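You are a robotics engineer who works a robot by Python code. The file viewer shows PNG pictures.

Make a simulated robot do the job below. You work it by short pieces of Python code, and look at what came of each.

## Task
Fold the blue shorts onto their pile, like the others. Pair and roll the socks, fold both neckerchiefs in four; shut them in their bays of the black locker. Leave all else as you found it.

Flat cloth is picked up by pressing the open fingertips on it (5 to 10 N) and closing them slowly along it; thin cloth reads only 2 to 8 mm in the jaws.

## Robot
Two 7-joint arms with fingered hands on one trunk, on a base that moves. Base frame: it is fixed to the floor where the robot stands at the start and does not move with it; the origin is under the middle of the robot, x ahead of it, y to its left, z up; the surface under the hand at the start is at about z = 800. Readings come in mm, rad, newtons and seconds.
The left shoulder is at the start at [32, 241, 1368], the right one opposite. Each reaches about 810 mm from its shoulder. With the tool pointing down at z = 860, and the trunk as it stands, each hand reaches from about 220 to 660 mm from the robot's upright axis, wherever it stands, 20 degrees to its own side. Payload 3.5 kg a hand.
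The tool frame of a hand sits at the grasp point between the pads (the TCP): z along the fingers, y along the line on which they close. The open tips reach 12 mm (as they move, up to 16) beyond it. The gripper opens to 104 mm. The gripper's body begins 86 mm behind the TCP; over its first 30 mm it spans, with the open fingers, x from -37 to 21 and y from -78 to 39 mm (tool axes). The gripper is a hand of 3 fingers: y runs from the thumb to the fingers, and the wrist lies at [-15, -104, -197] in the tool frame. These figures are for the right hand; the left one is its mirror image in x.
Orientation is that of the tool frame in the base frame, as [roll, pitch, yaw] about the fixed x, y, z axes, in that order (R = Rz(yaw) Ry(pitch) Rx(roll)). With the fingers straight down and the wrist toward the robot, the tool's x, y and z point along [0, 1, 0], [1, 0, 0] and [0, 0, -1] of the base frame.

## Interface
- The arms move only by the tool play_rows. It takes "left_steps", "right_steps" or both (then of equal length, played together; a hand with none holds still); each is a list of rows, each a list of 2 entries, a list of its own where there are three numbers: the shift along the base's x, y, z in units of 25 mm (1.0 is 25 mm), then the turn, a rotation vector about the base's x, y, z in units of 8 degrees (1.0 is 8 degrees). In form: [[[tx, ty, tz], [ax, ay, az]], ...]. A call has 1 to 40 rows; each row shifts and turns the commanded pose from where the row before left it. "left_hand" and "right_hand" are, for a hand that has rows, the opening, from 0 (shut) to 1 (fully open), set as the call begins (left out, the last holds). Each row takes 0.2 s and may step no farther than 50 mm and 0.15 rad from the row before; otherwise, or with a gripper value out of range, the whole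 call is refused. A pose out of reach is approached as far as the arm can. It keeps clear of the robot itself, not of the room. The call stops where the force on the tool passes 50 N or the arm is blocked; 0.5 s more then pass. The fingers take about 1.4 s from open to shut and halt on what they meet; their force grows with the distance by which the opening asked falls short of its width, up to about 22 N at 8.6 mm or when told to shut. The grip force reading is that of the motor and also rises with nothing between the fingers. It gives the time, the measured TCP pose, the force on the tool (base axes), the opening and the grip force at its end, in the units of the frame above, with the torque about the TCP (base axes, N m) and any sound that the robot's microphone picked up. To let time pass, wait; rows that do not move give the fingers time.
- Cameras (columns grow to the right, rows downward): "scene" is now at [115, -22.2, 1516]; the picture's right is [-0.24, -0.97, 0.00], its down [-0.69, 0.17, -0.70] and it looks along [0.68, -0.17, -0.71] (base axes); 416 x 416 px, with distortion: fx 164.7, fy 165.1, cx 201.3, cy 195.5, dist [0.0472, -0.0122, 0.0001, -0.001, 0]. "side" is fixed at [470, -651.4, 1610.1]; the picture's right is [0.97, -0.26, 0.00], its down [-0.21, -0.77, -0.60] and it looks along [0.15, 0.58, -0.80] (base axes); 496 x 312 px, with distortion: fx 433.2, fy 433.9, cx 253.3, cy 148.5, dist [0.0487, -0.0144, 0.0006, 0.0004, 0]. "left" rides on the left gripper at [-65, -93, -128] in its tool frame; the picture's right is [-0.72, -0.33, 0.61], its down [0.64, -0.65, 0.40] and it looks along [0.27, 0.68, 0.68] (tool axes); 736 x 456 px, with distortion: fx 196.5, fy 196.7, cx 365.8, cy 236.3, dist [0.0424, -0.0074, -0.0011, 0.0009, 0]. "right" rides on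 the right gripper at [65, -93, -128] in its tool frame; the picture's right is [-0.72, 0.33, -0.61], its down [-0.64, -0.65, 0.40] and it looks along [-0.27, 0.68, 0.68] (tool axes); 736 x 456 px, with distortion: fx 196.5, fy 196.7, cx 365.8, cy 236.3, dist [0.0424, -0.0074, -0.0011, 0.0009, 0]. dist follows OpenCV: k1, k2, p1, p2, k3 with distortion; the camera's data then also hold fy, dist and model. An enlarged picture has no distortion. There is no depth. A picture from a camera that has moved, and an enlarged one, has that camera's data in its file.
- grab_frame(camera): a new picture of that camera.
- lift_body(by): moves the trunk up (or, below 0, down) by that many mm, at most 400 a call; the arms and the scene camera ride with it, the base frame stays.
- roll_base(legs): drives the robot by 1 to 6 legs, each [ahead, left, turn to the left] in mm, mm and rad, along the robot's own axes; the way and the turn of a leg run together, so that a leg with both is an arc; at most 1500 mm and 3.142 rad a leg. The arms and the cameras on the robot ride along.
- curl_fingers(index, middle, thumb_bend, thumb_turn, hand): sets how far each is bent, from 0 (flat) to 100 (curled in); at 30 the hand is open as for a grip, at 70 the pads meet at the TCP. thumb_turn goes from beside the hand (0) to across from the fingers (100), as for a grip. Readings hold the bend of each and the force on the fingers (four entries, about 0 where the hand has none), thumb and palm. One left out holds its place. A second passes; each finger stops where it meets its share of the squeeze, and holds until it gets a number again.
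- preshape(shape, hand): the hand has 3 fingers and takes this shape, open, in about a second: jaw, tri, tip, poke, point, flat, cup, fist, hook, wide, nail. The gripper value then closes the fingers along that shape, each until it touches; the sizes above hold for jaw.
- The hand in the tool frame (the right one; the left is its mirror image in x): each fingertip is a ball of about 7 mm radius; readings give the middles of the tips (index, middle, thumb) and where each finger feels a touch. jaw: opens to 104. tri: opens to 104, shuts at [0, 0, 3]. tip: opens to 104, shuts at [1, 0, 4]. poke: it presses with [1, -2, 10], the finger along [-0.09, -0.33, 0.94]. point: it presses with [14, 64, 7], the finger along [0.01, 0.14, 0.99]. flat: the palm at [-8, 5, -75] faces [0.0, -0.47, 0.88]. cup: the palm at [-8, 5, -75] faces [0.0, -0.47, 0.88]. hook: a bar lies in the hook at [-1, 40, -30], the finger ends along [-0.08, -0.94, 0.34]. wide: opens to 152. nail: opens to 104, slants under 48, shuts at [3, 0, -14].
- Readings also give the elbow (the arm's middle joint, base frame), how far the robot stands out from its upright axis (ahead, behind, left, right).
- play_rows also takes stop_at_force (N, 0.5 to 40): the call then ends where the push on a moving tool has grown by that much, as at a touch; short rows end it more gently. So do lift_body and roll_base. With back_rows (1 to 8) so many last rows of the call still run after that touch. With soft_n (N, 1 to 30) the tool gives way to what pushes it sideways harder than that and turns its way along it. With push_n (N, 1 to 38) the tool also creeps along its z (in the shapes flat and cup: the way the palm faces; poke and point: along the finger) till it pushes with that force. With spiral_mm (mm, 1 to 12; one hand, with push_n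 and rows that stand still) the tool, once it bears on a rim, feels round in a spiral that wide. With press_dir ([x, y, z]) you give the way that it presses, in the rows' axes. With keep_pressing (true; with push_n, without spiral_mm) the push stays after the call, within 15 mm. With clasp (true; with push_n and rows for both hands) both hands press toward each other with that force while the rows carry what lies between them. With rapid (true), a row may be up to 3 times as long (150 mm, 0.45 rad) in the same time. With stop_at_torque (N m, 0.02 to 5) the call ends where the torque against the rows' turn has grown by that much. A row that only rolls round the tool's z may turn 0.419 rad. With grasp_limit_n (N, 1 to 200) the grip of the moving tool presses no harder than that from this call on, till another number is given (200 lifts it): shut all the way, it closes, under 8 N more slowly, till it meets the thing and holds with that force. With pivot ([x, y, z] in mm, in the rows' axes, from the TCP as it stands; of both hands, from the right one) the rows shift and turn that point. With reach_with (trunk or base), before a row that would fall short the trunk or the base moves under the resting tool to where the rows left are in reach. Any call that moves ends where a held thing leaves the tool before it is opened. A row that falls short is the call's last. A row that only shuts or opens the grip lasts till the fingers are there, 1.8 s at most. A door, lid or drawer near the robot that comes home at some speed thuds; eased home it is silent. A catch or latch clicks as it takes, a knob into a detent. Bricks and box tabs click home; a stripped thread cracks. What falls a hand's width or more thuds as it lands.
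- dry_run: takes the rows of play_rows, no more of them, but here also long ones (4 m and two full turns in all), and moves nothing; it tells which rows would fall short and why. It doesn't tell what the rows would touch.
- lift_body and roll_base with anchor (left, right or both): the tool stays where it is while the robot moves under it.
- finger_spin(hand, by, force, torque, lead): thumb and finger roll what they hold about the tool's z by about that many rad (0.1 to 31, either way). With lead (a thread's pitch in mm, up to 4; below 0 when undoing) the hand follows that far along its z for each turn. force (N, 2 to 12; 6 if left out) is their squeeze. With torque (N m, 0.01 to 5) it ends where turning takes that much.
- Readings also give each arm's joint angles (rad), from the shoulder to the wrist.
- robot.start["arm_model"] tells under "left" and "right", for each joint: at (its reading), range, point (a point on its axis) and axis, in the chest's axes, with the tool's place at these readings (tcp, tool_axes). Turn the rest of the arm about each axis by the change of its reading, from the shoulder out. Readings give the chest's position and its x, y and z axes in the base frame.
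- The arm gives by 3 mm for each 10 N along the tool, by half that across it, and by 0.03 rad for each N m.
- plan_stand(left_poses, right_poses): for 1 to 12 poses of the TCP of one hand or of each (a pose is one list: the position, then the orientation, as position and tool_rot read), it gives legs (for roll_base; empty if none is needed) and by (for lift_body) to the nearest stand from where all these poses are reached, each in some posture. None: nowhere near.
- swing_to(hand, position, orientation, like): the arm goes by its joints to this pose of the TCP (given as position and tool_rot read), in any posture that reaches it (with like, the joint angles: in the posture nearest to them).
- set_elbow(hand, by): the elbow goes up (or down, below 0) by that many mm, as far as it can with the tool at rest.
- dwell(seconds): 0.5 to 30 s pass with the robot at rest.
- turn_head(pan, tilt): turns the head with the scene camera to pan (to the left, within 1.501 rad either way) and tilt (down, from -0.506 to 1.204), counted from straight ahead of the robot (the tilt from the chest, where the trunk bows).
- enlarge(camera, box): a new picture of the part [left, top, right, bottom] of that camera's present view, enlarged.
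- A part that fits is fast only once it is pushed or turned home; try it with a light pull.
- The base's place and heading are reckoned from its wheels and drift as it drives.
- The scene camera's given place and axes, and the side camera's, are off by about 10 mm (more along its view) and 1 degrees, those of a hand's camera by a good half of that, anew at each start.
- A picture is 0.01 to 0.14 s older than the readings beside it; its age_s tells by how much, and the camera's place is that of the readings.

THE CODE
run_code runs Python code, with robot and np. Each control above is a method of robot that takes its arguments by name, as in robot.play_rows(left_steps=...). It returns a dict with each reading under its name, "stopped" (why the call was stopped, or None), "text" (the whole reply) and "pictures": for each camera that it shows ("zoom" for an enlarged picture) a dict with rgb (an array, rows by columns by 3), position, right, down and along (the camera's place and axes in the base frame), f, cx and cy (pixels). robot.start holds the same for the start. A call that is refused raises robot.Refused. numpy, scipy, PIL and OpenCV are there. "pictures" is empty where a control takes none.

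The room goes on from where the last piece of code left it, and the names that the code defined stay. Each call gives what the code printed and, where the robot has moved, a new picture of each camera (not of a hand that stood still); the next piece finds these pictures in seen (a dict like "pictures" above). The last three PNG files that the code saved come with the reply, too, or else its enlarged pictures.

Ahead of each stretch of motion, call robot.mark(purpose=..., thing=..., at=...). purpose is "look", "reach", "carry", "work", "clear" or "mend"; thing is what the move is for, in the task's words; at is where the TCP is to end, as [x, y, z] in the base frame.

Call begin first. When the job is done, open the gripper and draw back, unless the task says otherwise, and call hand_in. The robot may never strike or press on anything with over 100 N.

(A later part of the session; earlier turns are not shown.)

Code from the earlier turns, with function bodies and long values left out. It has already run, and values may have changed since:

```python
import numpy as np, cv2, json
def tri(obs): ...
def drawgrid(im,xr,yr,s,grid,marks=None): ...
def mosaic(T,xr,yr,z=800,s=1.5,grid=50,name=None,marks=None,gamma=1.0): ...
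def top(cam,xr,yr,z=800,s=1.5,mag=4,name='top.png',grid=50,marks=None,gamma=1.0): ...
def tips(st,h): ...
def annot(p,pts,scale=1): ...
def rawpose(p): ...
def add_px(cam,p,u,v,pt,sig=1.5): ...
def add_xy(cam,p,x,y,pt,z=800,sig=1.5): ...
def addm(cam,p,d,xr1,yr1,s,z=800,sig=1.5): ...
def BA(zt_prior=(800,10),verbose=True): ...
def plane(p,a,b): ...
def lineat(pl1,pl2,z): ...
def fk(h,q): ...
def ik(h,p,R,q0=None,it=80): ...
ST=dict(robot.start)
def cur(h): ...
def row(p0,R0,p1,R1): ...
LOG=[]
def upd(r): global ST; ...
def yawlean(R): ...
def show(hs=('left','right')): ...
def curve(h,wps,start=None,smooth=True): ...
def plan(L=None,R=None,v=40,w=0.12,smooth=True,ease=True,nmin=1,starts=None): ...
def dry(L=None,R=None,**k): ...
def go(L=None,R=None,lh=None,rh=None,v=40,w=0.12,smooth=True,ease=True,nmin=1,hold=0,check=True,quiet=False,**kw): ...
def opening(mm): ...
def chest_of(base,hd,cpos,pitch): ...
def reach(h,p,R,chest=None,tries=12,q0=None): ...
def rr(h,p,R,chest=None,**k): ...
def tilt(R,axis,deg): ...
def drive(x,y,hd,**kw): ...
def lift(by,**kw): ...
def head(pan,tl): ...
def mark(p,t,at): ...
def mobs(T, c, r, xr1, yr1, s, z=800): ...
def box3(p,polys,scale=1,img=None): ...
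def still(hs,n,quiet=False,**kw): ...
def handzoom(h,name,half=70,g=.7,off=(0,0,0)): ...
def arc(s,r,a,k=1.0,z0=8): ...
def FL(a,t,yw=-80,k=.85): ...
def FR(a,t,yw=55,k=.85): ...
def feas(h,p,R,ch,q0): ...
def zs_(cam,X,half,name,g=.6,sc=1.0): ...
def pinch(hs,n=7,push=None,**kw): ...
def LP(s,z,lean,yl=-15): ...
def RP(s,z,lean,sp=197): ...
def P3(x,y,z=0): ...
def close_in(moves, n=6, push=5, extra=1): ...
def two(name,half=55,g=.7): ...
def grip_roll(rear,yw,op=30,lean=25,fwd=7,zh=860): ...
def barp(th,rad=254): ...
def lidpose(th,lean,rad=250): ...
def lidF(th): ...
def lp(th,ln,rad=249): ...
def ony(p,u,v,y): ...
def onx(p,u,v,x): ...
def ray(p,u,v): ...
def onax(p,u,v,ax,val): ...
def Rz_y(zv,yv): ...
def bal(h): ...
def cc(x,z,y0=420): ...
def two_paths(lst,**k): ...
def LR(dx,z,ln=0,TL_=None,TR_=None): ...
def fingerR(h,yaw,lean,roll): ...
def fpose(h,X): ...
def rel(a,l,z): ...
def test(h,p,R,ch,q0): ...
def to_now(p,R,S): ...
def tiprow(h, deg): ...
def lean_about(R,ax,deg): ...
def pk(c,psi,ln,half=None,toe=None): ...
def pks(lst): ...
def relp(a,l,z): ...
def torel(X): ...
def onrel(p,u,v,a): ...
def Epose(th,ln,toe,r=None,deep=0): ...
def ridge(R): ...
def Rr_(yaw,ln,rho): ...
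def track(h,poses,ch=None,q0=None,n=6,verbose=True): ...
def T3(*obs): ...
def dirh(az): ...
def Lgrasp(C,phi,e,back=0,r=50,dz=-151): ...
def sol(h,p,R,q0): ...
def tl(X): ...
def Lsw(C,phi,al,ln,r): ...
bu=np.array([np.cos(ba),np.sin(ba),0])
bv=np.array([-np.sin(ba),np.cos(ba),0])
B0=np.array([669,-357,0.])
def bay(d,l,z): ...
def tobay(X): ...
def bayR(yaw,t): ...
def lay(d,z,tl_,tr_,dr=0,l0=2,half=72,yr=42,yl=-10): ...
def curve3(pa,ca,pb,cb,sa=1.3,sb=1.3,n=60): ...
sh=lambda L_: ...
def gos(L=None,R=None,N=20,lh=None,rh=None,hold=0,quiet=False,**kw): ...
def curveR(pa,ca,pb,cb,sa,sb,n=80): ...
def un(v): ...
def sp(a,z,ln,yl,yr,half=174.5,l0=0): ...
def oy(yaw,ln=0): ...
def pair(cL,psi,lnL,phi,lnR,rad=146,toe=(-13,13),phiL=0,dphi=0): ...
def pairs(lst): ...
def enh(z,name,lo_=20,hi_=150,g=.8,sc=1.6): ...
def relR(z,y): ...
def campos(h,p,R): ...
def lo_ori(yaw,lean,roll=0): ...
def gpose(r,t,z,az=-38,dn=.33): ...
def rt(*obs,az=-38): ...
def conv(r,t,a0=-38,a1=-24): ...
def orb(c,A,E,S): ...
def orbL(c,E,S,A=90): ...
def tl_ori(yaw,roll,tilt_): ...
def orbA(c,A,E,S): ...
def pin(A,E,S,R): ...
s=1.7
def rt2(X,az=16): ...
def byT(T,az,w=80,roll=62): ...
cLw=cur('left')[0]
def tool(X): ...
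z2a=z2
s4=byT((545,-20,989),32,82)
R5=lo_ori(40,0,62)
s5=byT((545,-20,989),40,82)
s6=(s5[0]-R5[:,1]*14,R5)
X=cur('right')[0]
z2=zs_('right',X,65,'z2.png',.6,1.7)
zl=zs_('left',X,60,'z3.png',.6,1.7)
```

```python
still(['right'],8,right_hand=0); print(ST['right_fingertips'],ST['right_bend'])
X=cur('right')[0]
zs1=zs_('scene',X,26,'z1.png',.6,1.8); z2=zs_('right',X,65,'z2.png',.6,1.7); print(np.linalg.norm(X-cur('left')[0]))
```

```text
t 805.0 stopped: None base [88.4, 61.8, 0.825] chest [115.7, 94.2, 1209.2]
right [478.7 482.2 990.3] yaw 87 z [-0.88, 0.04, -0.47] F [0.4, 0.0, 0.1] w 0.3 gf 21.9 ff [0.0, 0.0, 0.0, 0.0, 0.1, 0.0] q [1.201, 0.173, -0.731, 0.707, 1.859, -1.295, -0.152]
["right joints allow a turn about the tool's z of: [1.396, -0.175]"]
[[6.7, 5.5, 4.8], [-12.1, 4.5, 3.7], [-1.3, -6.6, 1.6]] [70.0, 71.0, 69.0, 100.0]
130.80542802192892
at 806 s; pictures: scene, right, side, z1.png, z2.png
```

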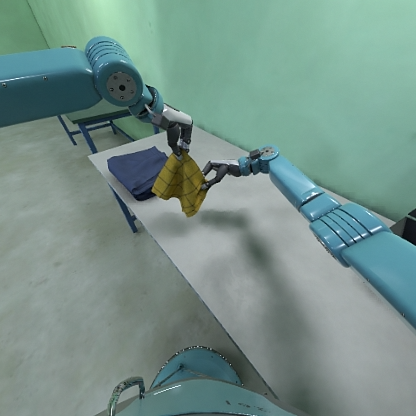

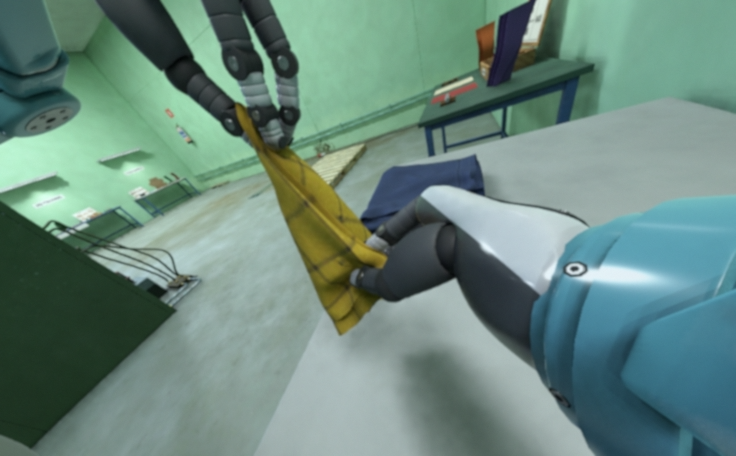

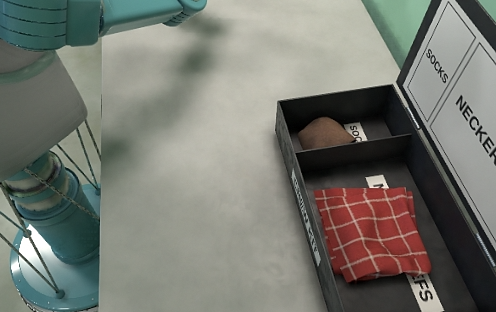

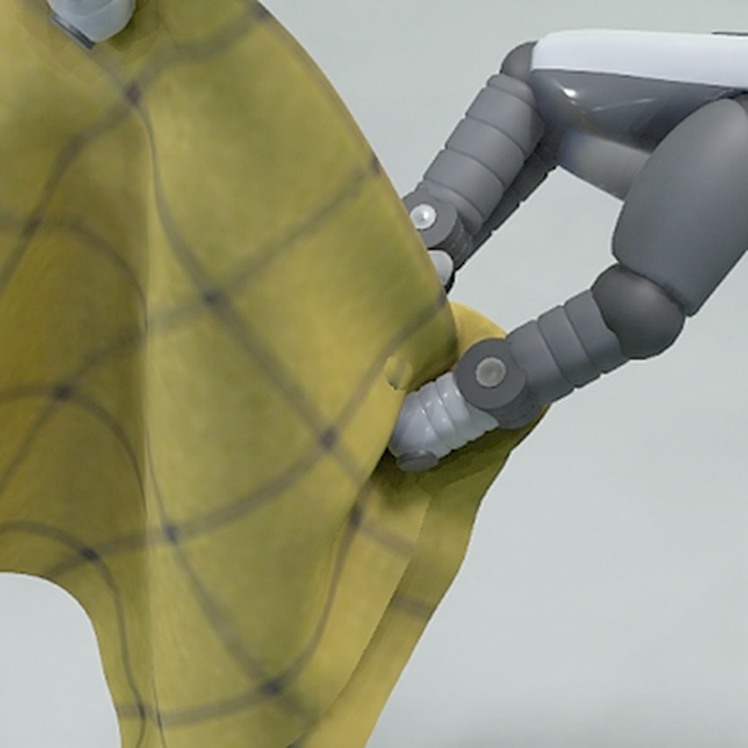

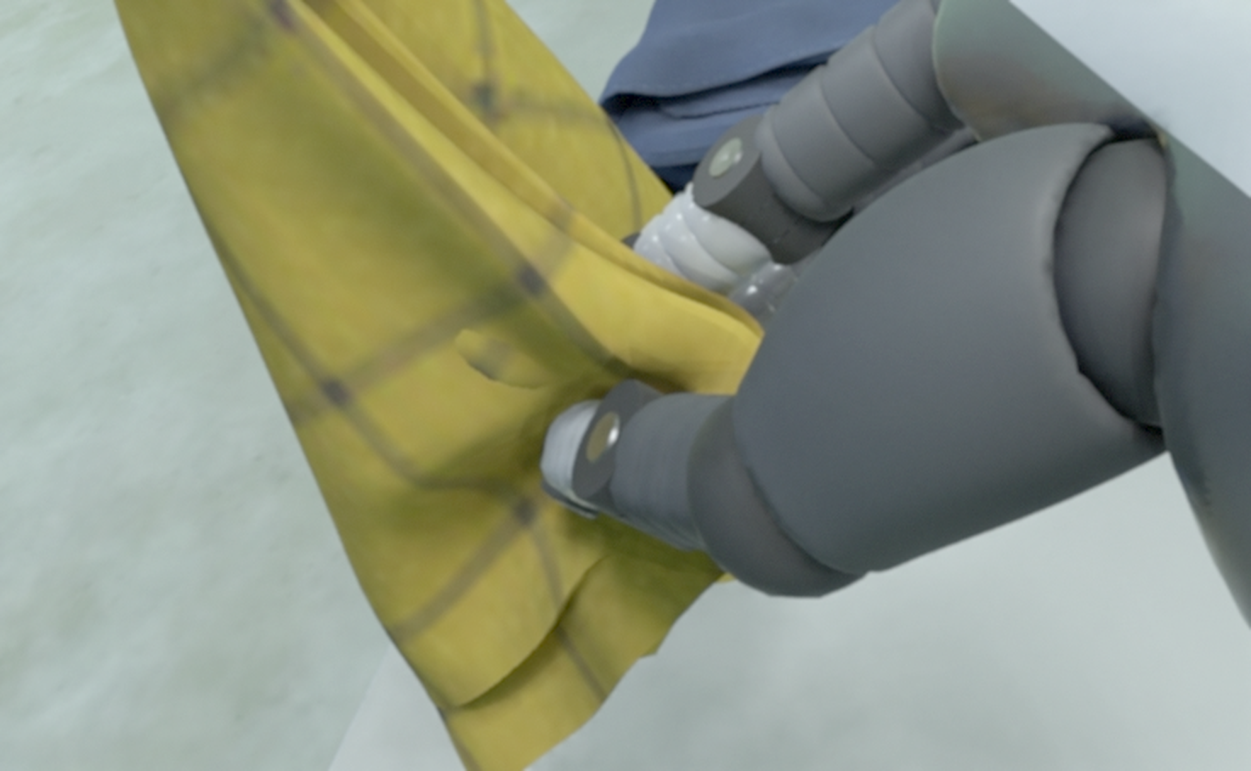

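```python
W=[((566,57,1114),-88,-42,135,tl_ori(-28,-6,12),lo_ori(22,8,44)),((560,63,1120),-90,-20,137,tl_ori(-17,-14,22),lo_ori(12,24,22)),((555,69,1125),-90,0,138,tl_ori(-8,-24,32),tl_ori(10,0,38))]
Lp=[(orb(*w[:4])[0],w[4]) for w in W]; Rp=[(orb(*w[:4])[1],w[5]) for w in W]
track('left',Lp);track('right',Rp); print([round(np.linalg.norm(campos('left',*a)-campos('right',*b))) for a,b in zip(Lp,Rp)])
mark('work','yellow neckerchief: second fold, swing the closed edge level',Rp[-1][0])
gos(L=Lp,R=Rp,N=20,hold=4)
c=(cur('left')[0]+cur('right')[0])/2; print(torel(cur('left')[0]),torel(cur('right')[0]))
zs1=zs_('scene',c-[0,0,90],50,'z1.png',.6,1.8); z2=zs_('right',c-[0,0,90],190,'z2.png',.6,1.5); zl=zs_('left',c-[0,0,90],190,'z3.png',.6,1.5)
```

```text
l err 0 [1.92, 0.58, -1.6, 1.77, 1.19, -1.01, 0.85] marg 0.74 j4 elbow [322, 385, 1266]
   l err 0 [1.86, 0.69, -1.57, 1.97, 0.86, -1.0, 1.24] marg 0.54 j4 elbow [309, 412, 1247]
   l err 0 [1.69, 0.8, -1.5, 2.13, 0.49, -0.95, 1.55] marg 0.38 j4 elbow [292, 440, 1208]
   r err 0 [1.08, 0.59, -0.86, 1.62, 1.31, -0.88, 0.66] marg 0.89 j4 elbow [288, -388, 1070]
   r err 0 [1.13, 0.63, -0.93, 2.07, 0.51, -1.2, 1.22] marg 0.45 j4 elbow [290, -398, 1084]
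   r err 0 [1.34, 0.51, -1.14, 2.17, 0.16, -1.57, 1.07] marg 0.34 j4 elbow [326, -363, 1121]
[190, 131, 102]
t 810.4 stopped: None base [88.4, 61.8, 0.825] chest [115.5, 93.9, 1209.4]
left [ 413.5  516.6 1125.7] yaw 38 z [0.59, 0.05, -0.81] F [1.0, -0.3, -0.7] w 0.1 gf 22.0 ff [0.1, 0.0, 0.0, 0.0, 0.0, 0.0] q [1.703, 0.805, -1.506, 2.131, 0.499, -0.955, 1.539]
right [ 514.2  424.1 1124.4] yaw 60 z [0.41, 0.45, -0.79] F [-1.5, 0.3, -0.7] w 0.3 gf 21.6 ff [0.0, 0.0, 0.1, 0.0, 0.0, 0.1] q [1.344, 0.508, -1.145, 2.164, 0.171, -1.564, 1.079]
["left joints allow a turn about the tool's z of: [6.109, -1.92]", "right joints allow a turn about the tool's z of: [1.396, -4.189]"]
[ 554.7   69.8 1125.7] [ 555.1  -66.9 1124.4]
at 810 s; pictures: scene, right, left, side, z1.png, z2.png, z3.png
```

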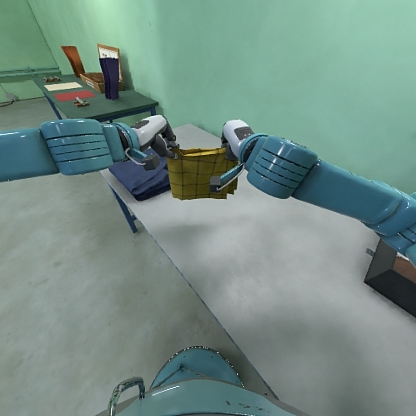

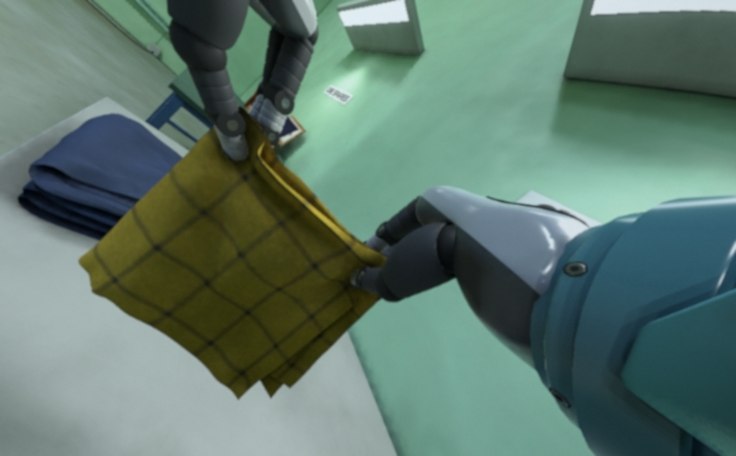

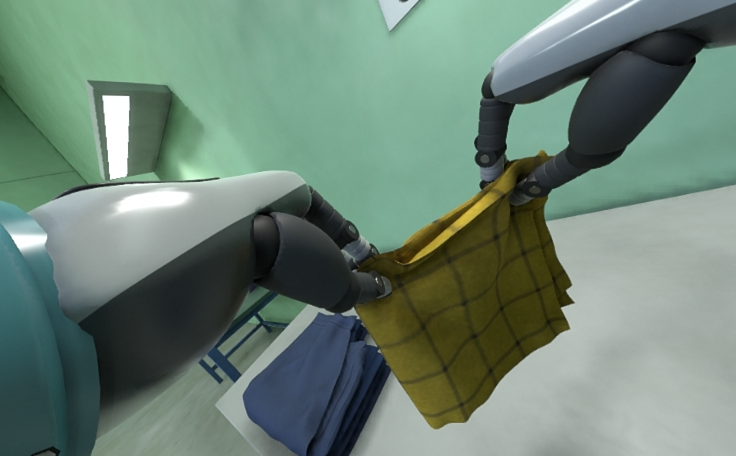

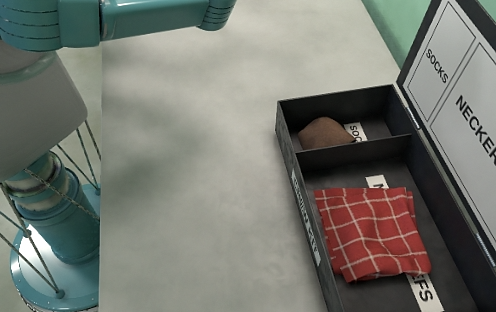

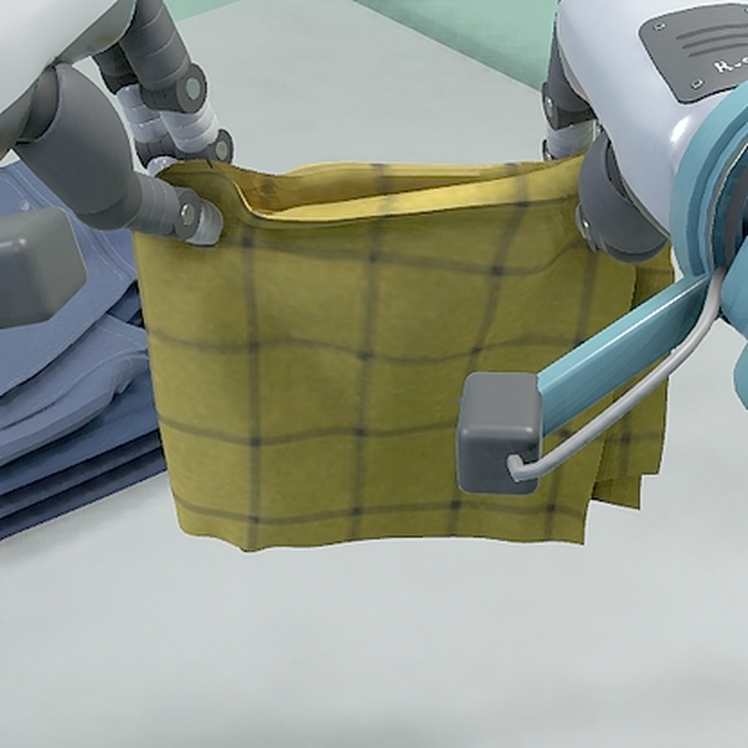

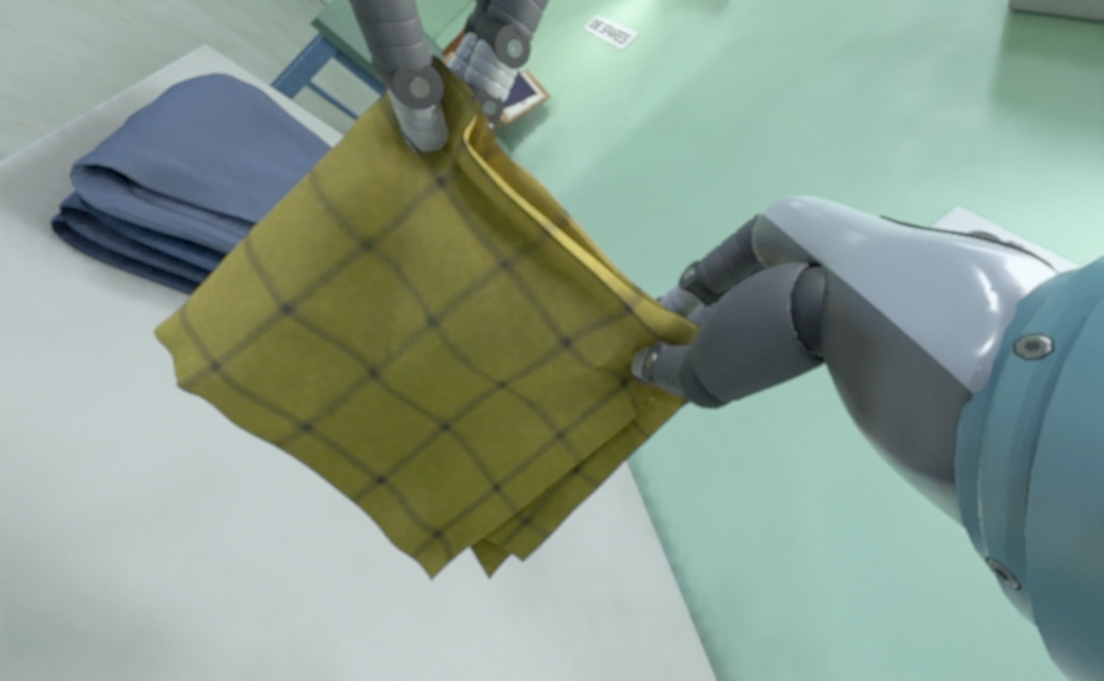

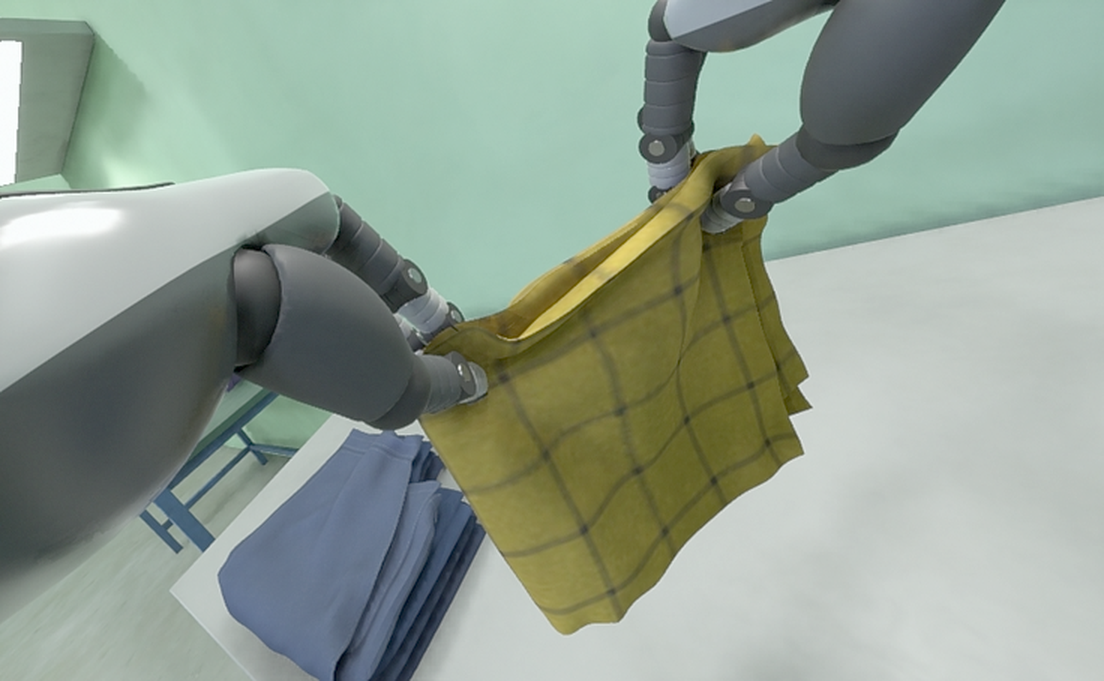

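```python
for n,a,b in (('c1',(803,453),(433,578)),('c2',(812,407),(490,577)),('c3',(808,377),(523,560)),('n44',(768,442),(437,534)),('n41',(601,593),(216,367)),('M',(566,633),(155,332)),('n14',(712,250),(627,382)),('n11',(503,379),(441,181))):
    print(n,T3((zl,a[0]/1.5,a[1]/1.5),(z2,b[0]/1.5,b[1]/1.5)))
# bay and red as seen from the fixed side camera
top('side',(620,980),(-600,-100),815,2,name='t1.png')
for i in range(241,256):
    l=LOG[i]; print(i,l['t'],l['robot x, y, heading'],l['chest position'][2],l['left_position'],l['right_position'],l['left_grip_width'],l['right_grip_width'])
print(B0,bu,bv)
```

```text
c1 (array([549., -84., 954.]), [0.6, 0.6])
c2 (array([ 555., -107.,  969.]), [0.4, 0.4])
c3 (array([ 558., -112.,  988.]), [0.5, 0.5])
n44 (array([554., -69., 970.]), [0.1, 0.1])
n41 (array([549.,  62., 963.]), [0.6, 0.6])
M (array([546.,  88., 960.]), [0.4, 0.4])
n14 (array([ 555.,  -71., 1100.]), [1.5, 1.5])
n11 (array([ 553.,   54., 1102.]), [0.4, 0.4])
241 526.2 [85.0, 58.4, 0.851] 1207.9 [393.2, 521.2, 1125.3] [500.0, 422.2, 1125.0] 0.0 4.1
242 529.7 [88.4, -320.8, -0.085] 1208.0 [640.3, -289.6, 1125.6] [625.0, -436.7, 1125.7] 0.0 4.1
243 533.3 [88.3, -321.0, -0.085] 1207.7 [700.0, -286.9, 1123.8] [708.8, -429.8, 1122.7] 0.0 4.2
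244 534.6 [88.2, -321.0, -0.085] 1150.8 [701.1, -285.8, 1066.8] [708.3, -428.1, 1065.9] 0.0 4.2
245 538.3 [88.3, -321.0, -0.085] 1148.6 [733.2, -297.9, 1035.3] [747.1, -438.6, 1037.4] 0.0 4.2
246 544.6 [88.3, -321.0, -0.085] 1148.9 [834.3, -305.1, 865.9] [827.0, -444.2, 865.8] 0.0 4.1
247 547.4 [88.3, -321.0, -0.085] 1149.0 [867.0, -304.9, 828.8] [849.6, -444.1, 830.3] 0.0 4.1
248 548.8 [88.3, -321.0, -0.085] 1148.9 [867.0, -304.5, 828.7] [849.7, -444.3, 830.5] 32.1 32.4
249 552.2 [88.3, -321.0, -0.085] 1148.7 [642.4, -178.5, 1060.9] [608.7, -555.4, 1060.4] 32.1 32.4
250 559.0 [148.0, 1024.1, -0.062] 1149.8 [702.6, 1177.9, 1060.9] [677.2, 799.8, 1060.5] 32.1 32.4
251 561.9 [148.0, 1024.4, -0.062] 1150.2 [701.9, 1178.6, 1060.1] [856.5, 1001.9, 861.3] 32.1 32.4
252 564.2 [148.0, 1024.4, -0.062] 1150.4 [702.0, 1178.7, 1060.4] [872.4, 1002.1, 820.1] 32.1 32.4
253 566.6 [148.0, 1024.4, -0.062] 1150.4 [702.0, 1178.7, 1060.3] [872.0, 1002.0, 819.8] 32.1 0.1
254 567.2 [148.1, 1024.4, -0.062] 1150.4 [702.0, 1178.7, 1060.3] [872.0, 1002.0, 819.9] 32.1 0.1
255 569.3 [148.0, 1024.4, -0.062] 1150.1 [702.0, 1178.7, 1060.3] [828.5, 985.8, 930.6] 32.1 0.1
[ 669. -357.    0.] [ 1.  -0.1  0. ] [0.1 1.  0. ]
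at 810 s; pictures: t1.png
```

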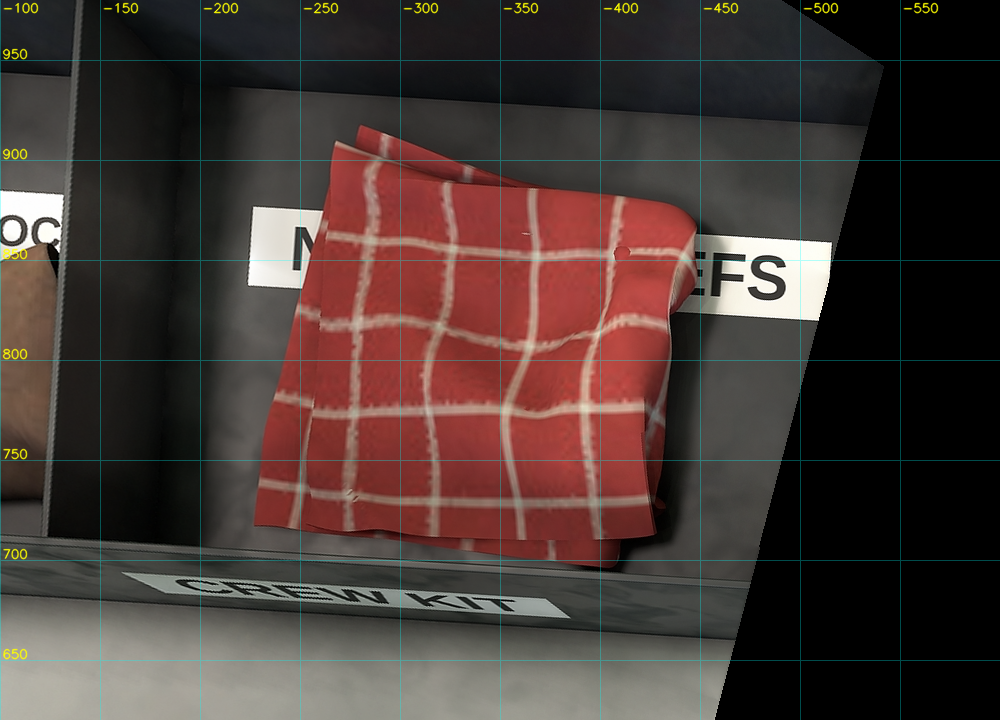

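```python
W=[((562,62,1119),-91,-26,137,tl_ori(-16,-12,20),lo_ori(13,20,28)),((570,55,1112),-93,-55,135,lo_ori(-25,5,0),lo_ori(17,0,60))]
Lp=[(orb(*w[:4])[0],w[4]) for w in W]; Rp=[(orb(*w[:4])[1],w[5]) for w in W]
track('left',Lp);track('right',Rp)
mark('mend','yellow neckerchief: roll the near fold onto its middle line',Rp[-1][0])
gos(L=Lp,R=Rp,N=15,quiet=True)
still(['right'],5,right_hand=30/152); print(ST['right_fingertips'])
X=cur('right')[0]
zs1=zs_('scene',X,26,'z1.png',.6,1.8); z2=zs_('right',X,65,'z2.png',.6,1.7); zl=zs_('left',X,60,'z3.png',.6,1.7)
```

```text
l err 0 [1.88, 0.65, -1.58, 1.95, 0.89, -1.04, 1.24] marg 0.57 j4 elbow [313, 404, 1252]
   l err 0 [1.95, 0.5, -1.61, 1.66, 1.28, -1.1, 0.84] marg 0.85 j4 elbow [331, 363, 1275]
   r err 0 [1.1, 0.65, -0.91, 2.01, 0.63, -1.09, 1.2] marg 0.51 j4 elbow [283, -402, 1079]
   r err 0 [1.01, 0.53, -0.87, 1.46, 1.63, -0.78, 0.5] marg 0.94 j2 elbow [284, -373, 1050]
t 815.8 stopped: None base [88.4, 61.8, 0.825] chest [116.2, 93.7, 1208.7]
right [ 489.3  462.9 1001.7] yaw 64 z [-0.78, 0.38, -0.51] F [0.7, 0.2, 0.1] w 26.1 gf 1.1 ff [0.0, 0.0, 0.0, 0.1, 0.0, 0.0] q [1.0, 0.529, -0.846, 1.466, 1.597, -0.789, 0.518]
["right joints allow a turn about the tool's z of: [1.92, -1.222]"]
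[[6.3, 18.8, 3.9], [-11.3, 19.2, 3.2], [-0.2, -16.8, 2.1]]
at 816 s; pictures: scene, right, left, side, z1.png, z2.png, z3.png
```

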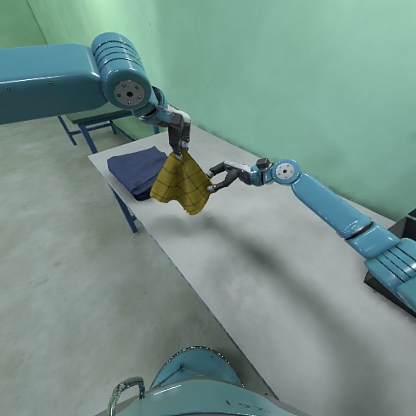

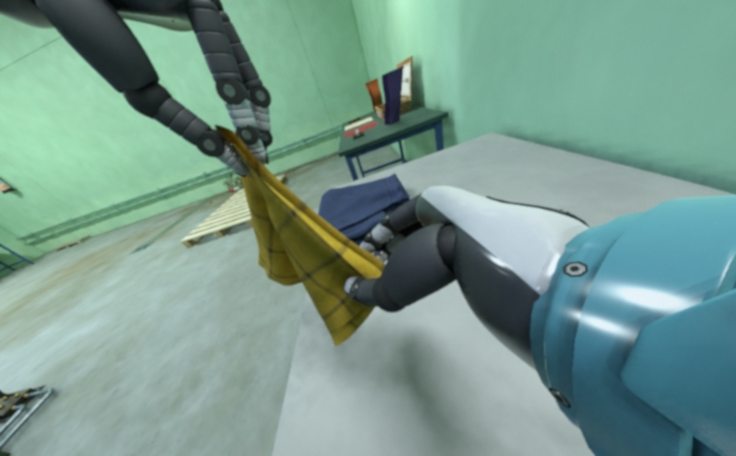

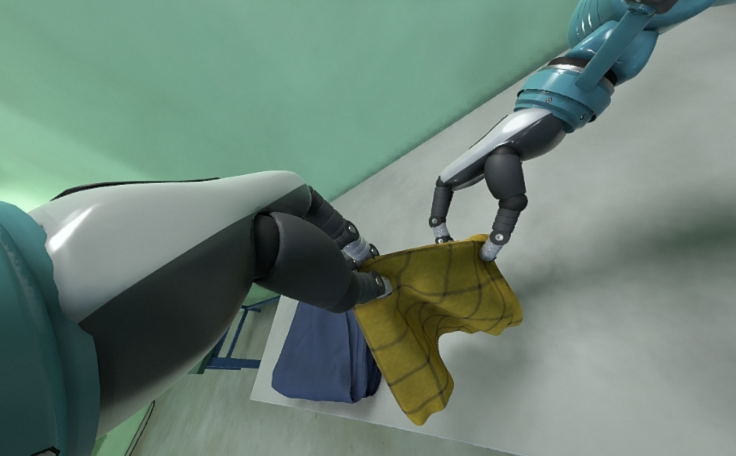

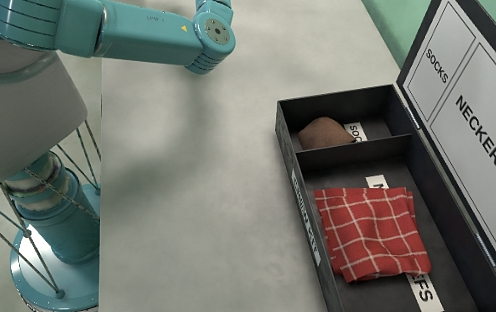

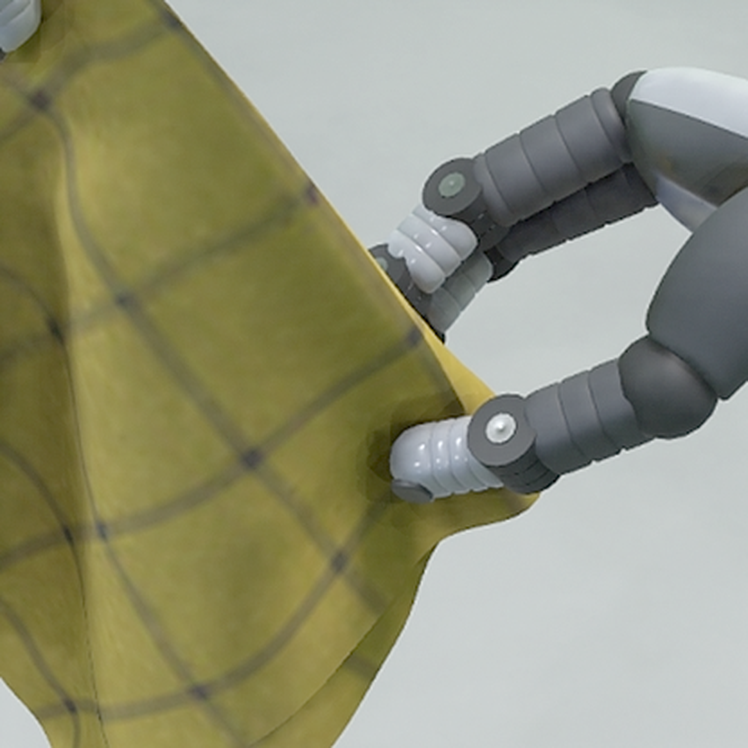

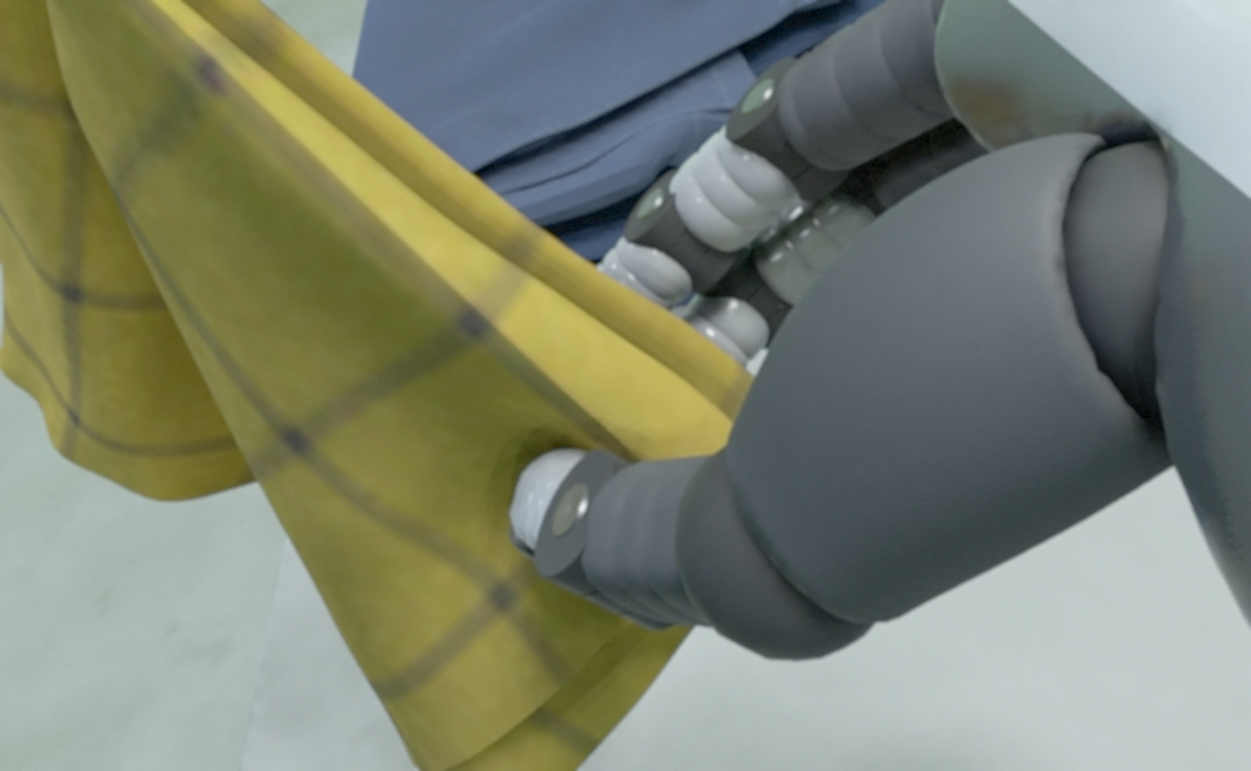

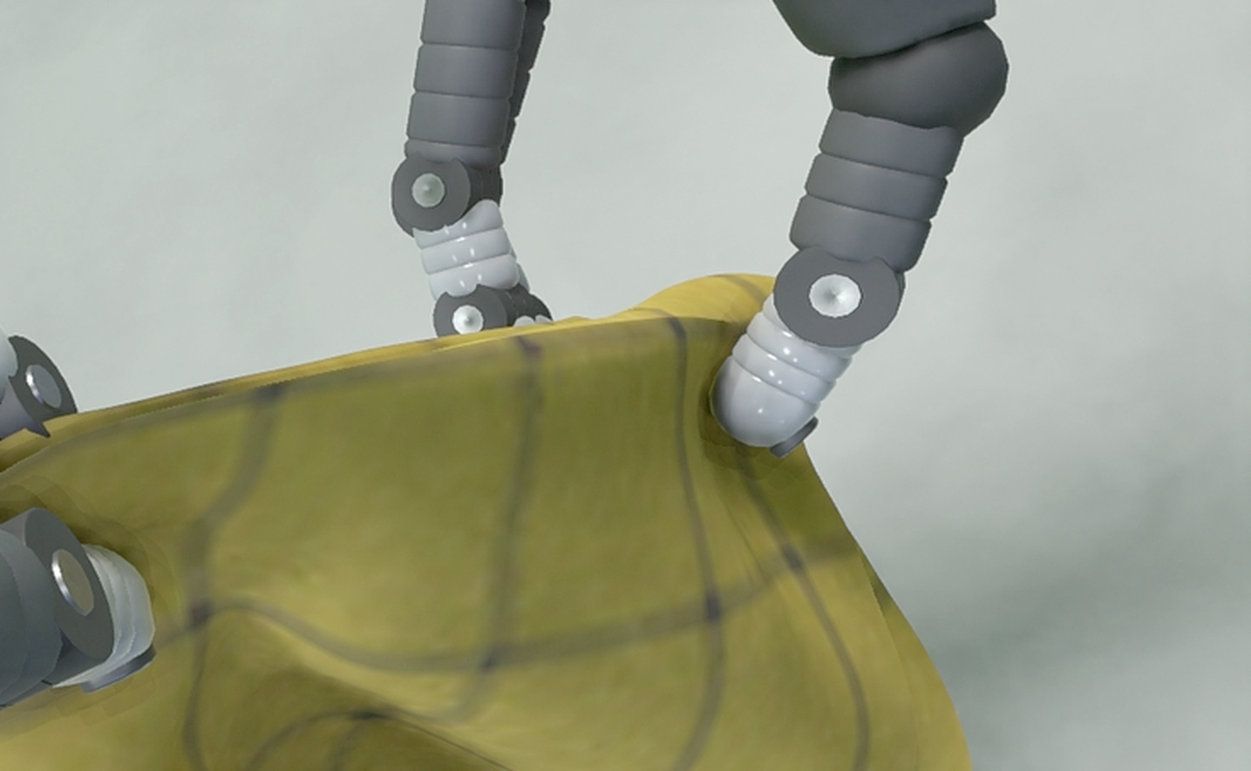

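```python
pR,RR_=cur('right'); piv=pR+RR_@[0,13,4]
def about(R,piv=piv): return (piv-R@[0,13,4],R)
Rp=[about(lo_ori(-3,0,60)),about(lo_ori(-23,0,60))]; track('right',Rp)
print([round(np.linalg.norm(campos('left',*cur('left'))-campos('right',*b))) for b in Rp])
gos(R=Rp,N=11,hold=2); print(ST['right_fingertips'])
X=cur('right')[0]
zs1=zs_('scene',X,26,'z1.png',.6,1.8); z2=zs_('right',X,65,'z2.png',.6,1.7); zl=zs_('left',X,60,'z3.png',.6,1.7)
```

```text
r err 0 [0.88, 0.57, -0.85, 1.78, 0.84, -0.7, 1.34] marg 0.73 j4 elbow [259, -384, 1026]
   r err 0 [0.7, 0.39, -0.75, 1.96, 0.2, -1.02, 1.77] marg 0.55 j4 elbow [236, -336, 977]
[172, 141]
t 818.6 stopped: None base [88.4, 61.8, 0.825] chest [116.1, 93.6, 1209.0]
right [ 481.7  465.1 1002.5] yaw 24 z [-0.36, 0.79, -0.5] F [0.1, 0.2, 0.4] w 24.3 gf 0.7 ff [0.0, 0.0, 0.0, 0.1, 0.0, 0.0] q [0.7, 0.405, -0.754, 1.97, 0.197, -1.014, 1.784]
["right joints allow a turn about the tool's z of: [2.094, -6.109]"]
[[6.3, 18.8, 3.9], [-11.3, 19.2, 3.2], [0.0, -19.6, 3.8]]
at 819 s; pictures: scene, right, side, z1.png, z2.png, z3.png
```

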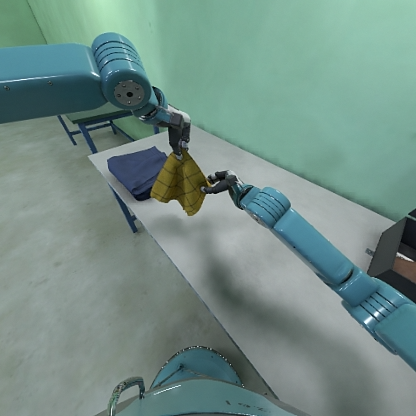

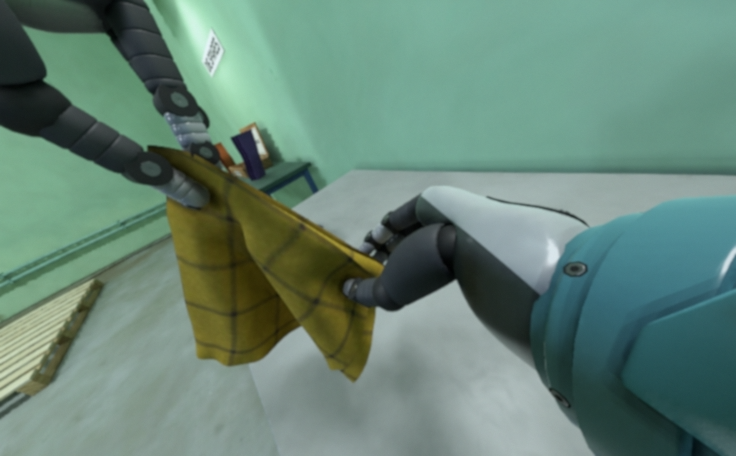

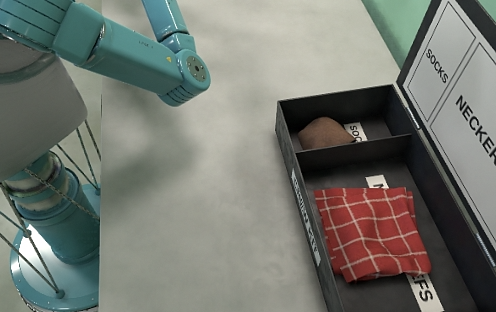

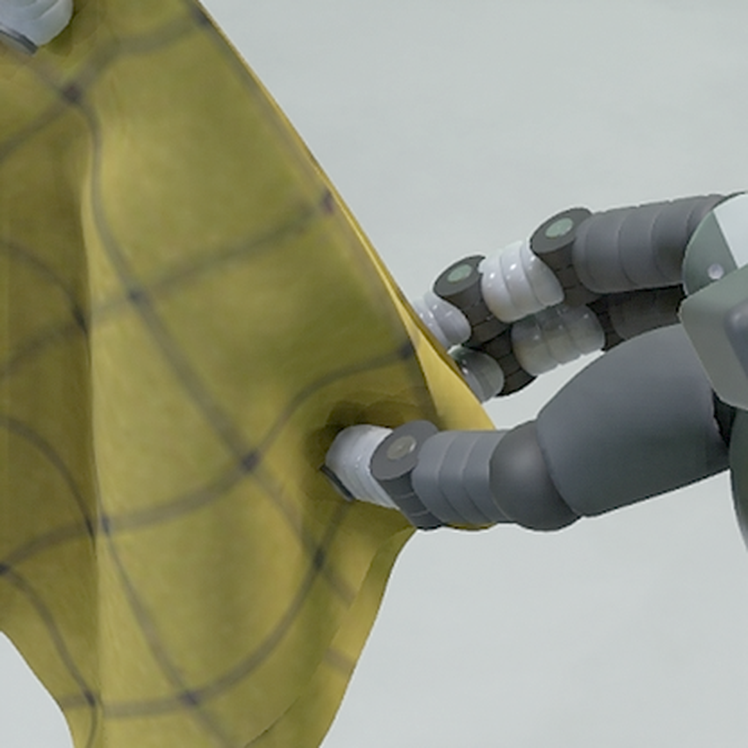

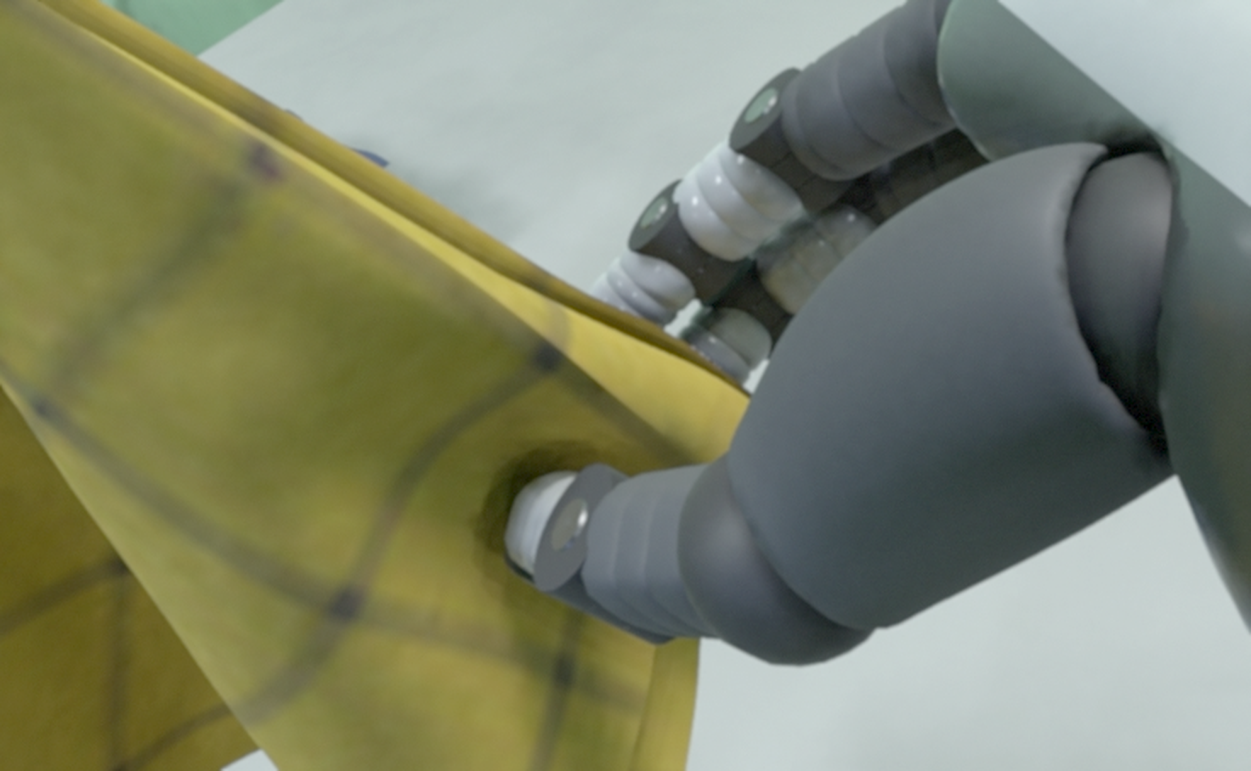

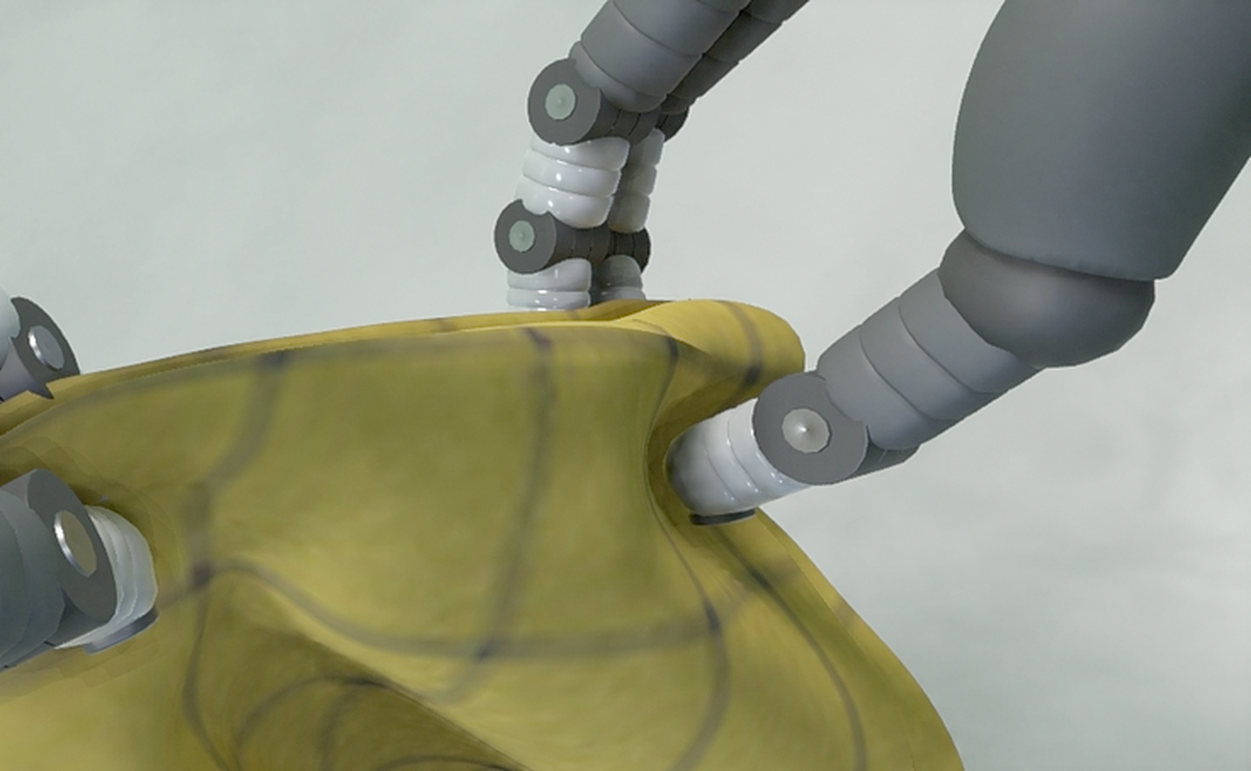

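```python
pR,RR_=cur('right')
def ontool(p,u,v,x):
    o,w=ray(p,u/s,v/s); o2=RR_.T@(o-pR); w2=RR_.T@w; return (o2+w2*(x-o2[0])/w2[0]).round()
for n,obs in (('mid3',[(zl,672/s,347/s),(z2,547/s,358/s)]),('out1_4',[(zl,762/s,583/s),(z2,565/s,672/s)]),('out1_3',[(zl,712/s,620/s),(z2,346/s,604/s)]),('mid2',[(zl,541/s,343/s),(z2,262/s,162/s)])):
    X,e=tri(obs); print(n,tool(X),e)
for x in (-12,-6,0):
    print(x,'mid4',ontool(zl,750,380,x),'top',ontool(zl,725,302,x),'row4 a',ontool(zl,753,340,x))
print('cam',tool(np.array(zl['position'])))
zz=zs_('left',pR+RR_@[0,0,-12],28,'z1.png',.6,1.7)
```

```text
mid3 [ 20. -15. -17.] [2.7, 2.7]
out1_4 [-19. -30.  20.] [1.9, 1.9]
out1_3 [ 19. -45.   9.] [2.0, 2.0]
mid2 [ 62. -25. -24.] [2.3, 2.3]
-12 mid4 [-12.  -8.  -9.] top [-12.   4. -17.] row4 a [-12.  -4. -15.]
-6 mid4 [ -6. -11. -12.] top [ -6.   1. -19.] row4 a [ -6.  -7. -17.]
0 mid4 [ -0. -14. -14.] top [  0.  -3. -21.] row4 a [  0. -10. -20.]
cam [ 200. -121. -101.]
at 819 s; pictures: z1.png
```

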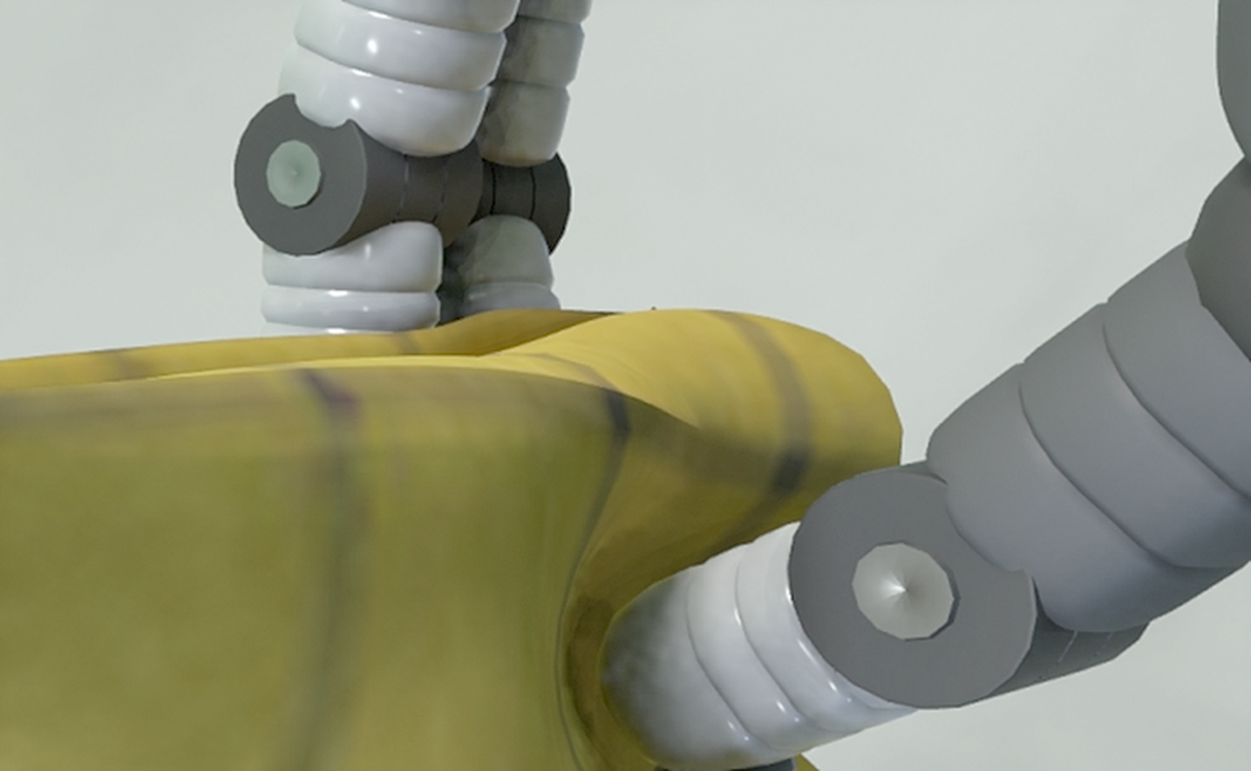

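```python
still(['right'],8,right_hand=0); print(ST['right_fingertips'],np.linalg.norm(cur('right')[0]-cur('left')[0]))
X=cur('right')[0]
z2=zs_('right',X,65,'z2.png',.6,1.7); zl=zs_('left',X,60,'z3.png',.6,1.7)
```

```text
t 820.7 stopped: None base [88.4, 61.8, 0.825] chest [116.2, 93.6, 1209.0]
right [ 481.8  465.2 1002.4] yaw 24 z [-0.36, 0.79, -0.5] F [-0.4, 0.5, -0.6] w 9.4 gf 22.0 ff [0.0, 0.1, 0.0, 0.0, 0.0, 0.0] q [0.7, 0.405, -0.754, 1.969, 0.199, -1.014, 1.784]
["right joints allow a turn about the tool's z of: [2.094, -6.109]"]
[[5.5, 11.6, 3.8], [-10.8, 9.6, 2.8], [2.7, -3.8, 0.1]] 130.30326166293773
at 821 s; pictures: scene, right, side, z2.png, z3.png
```

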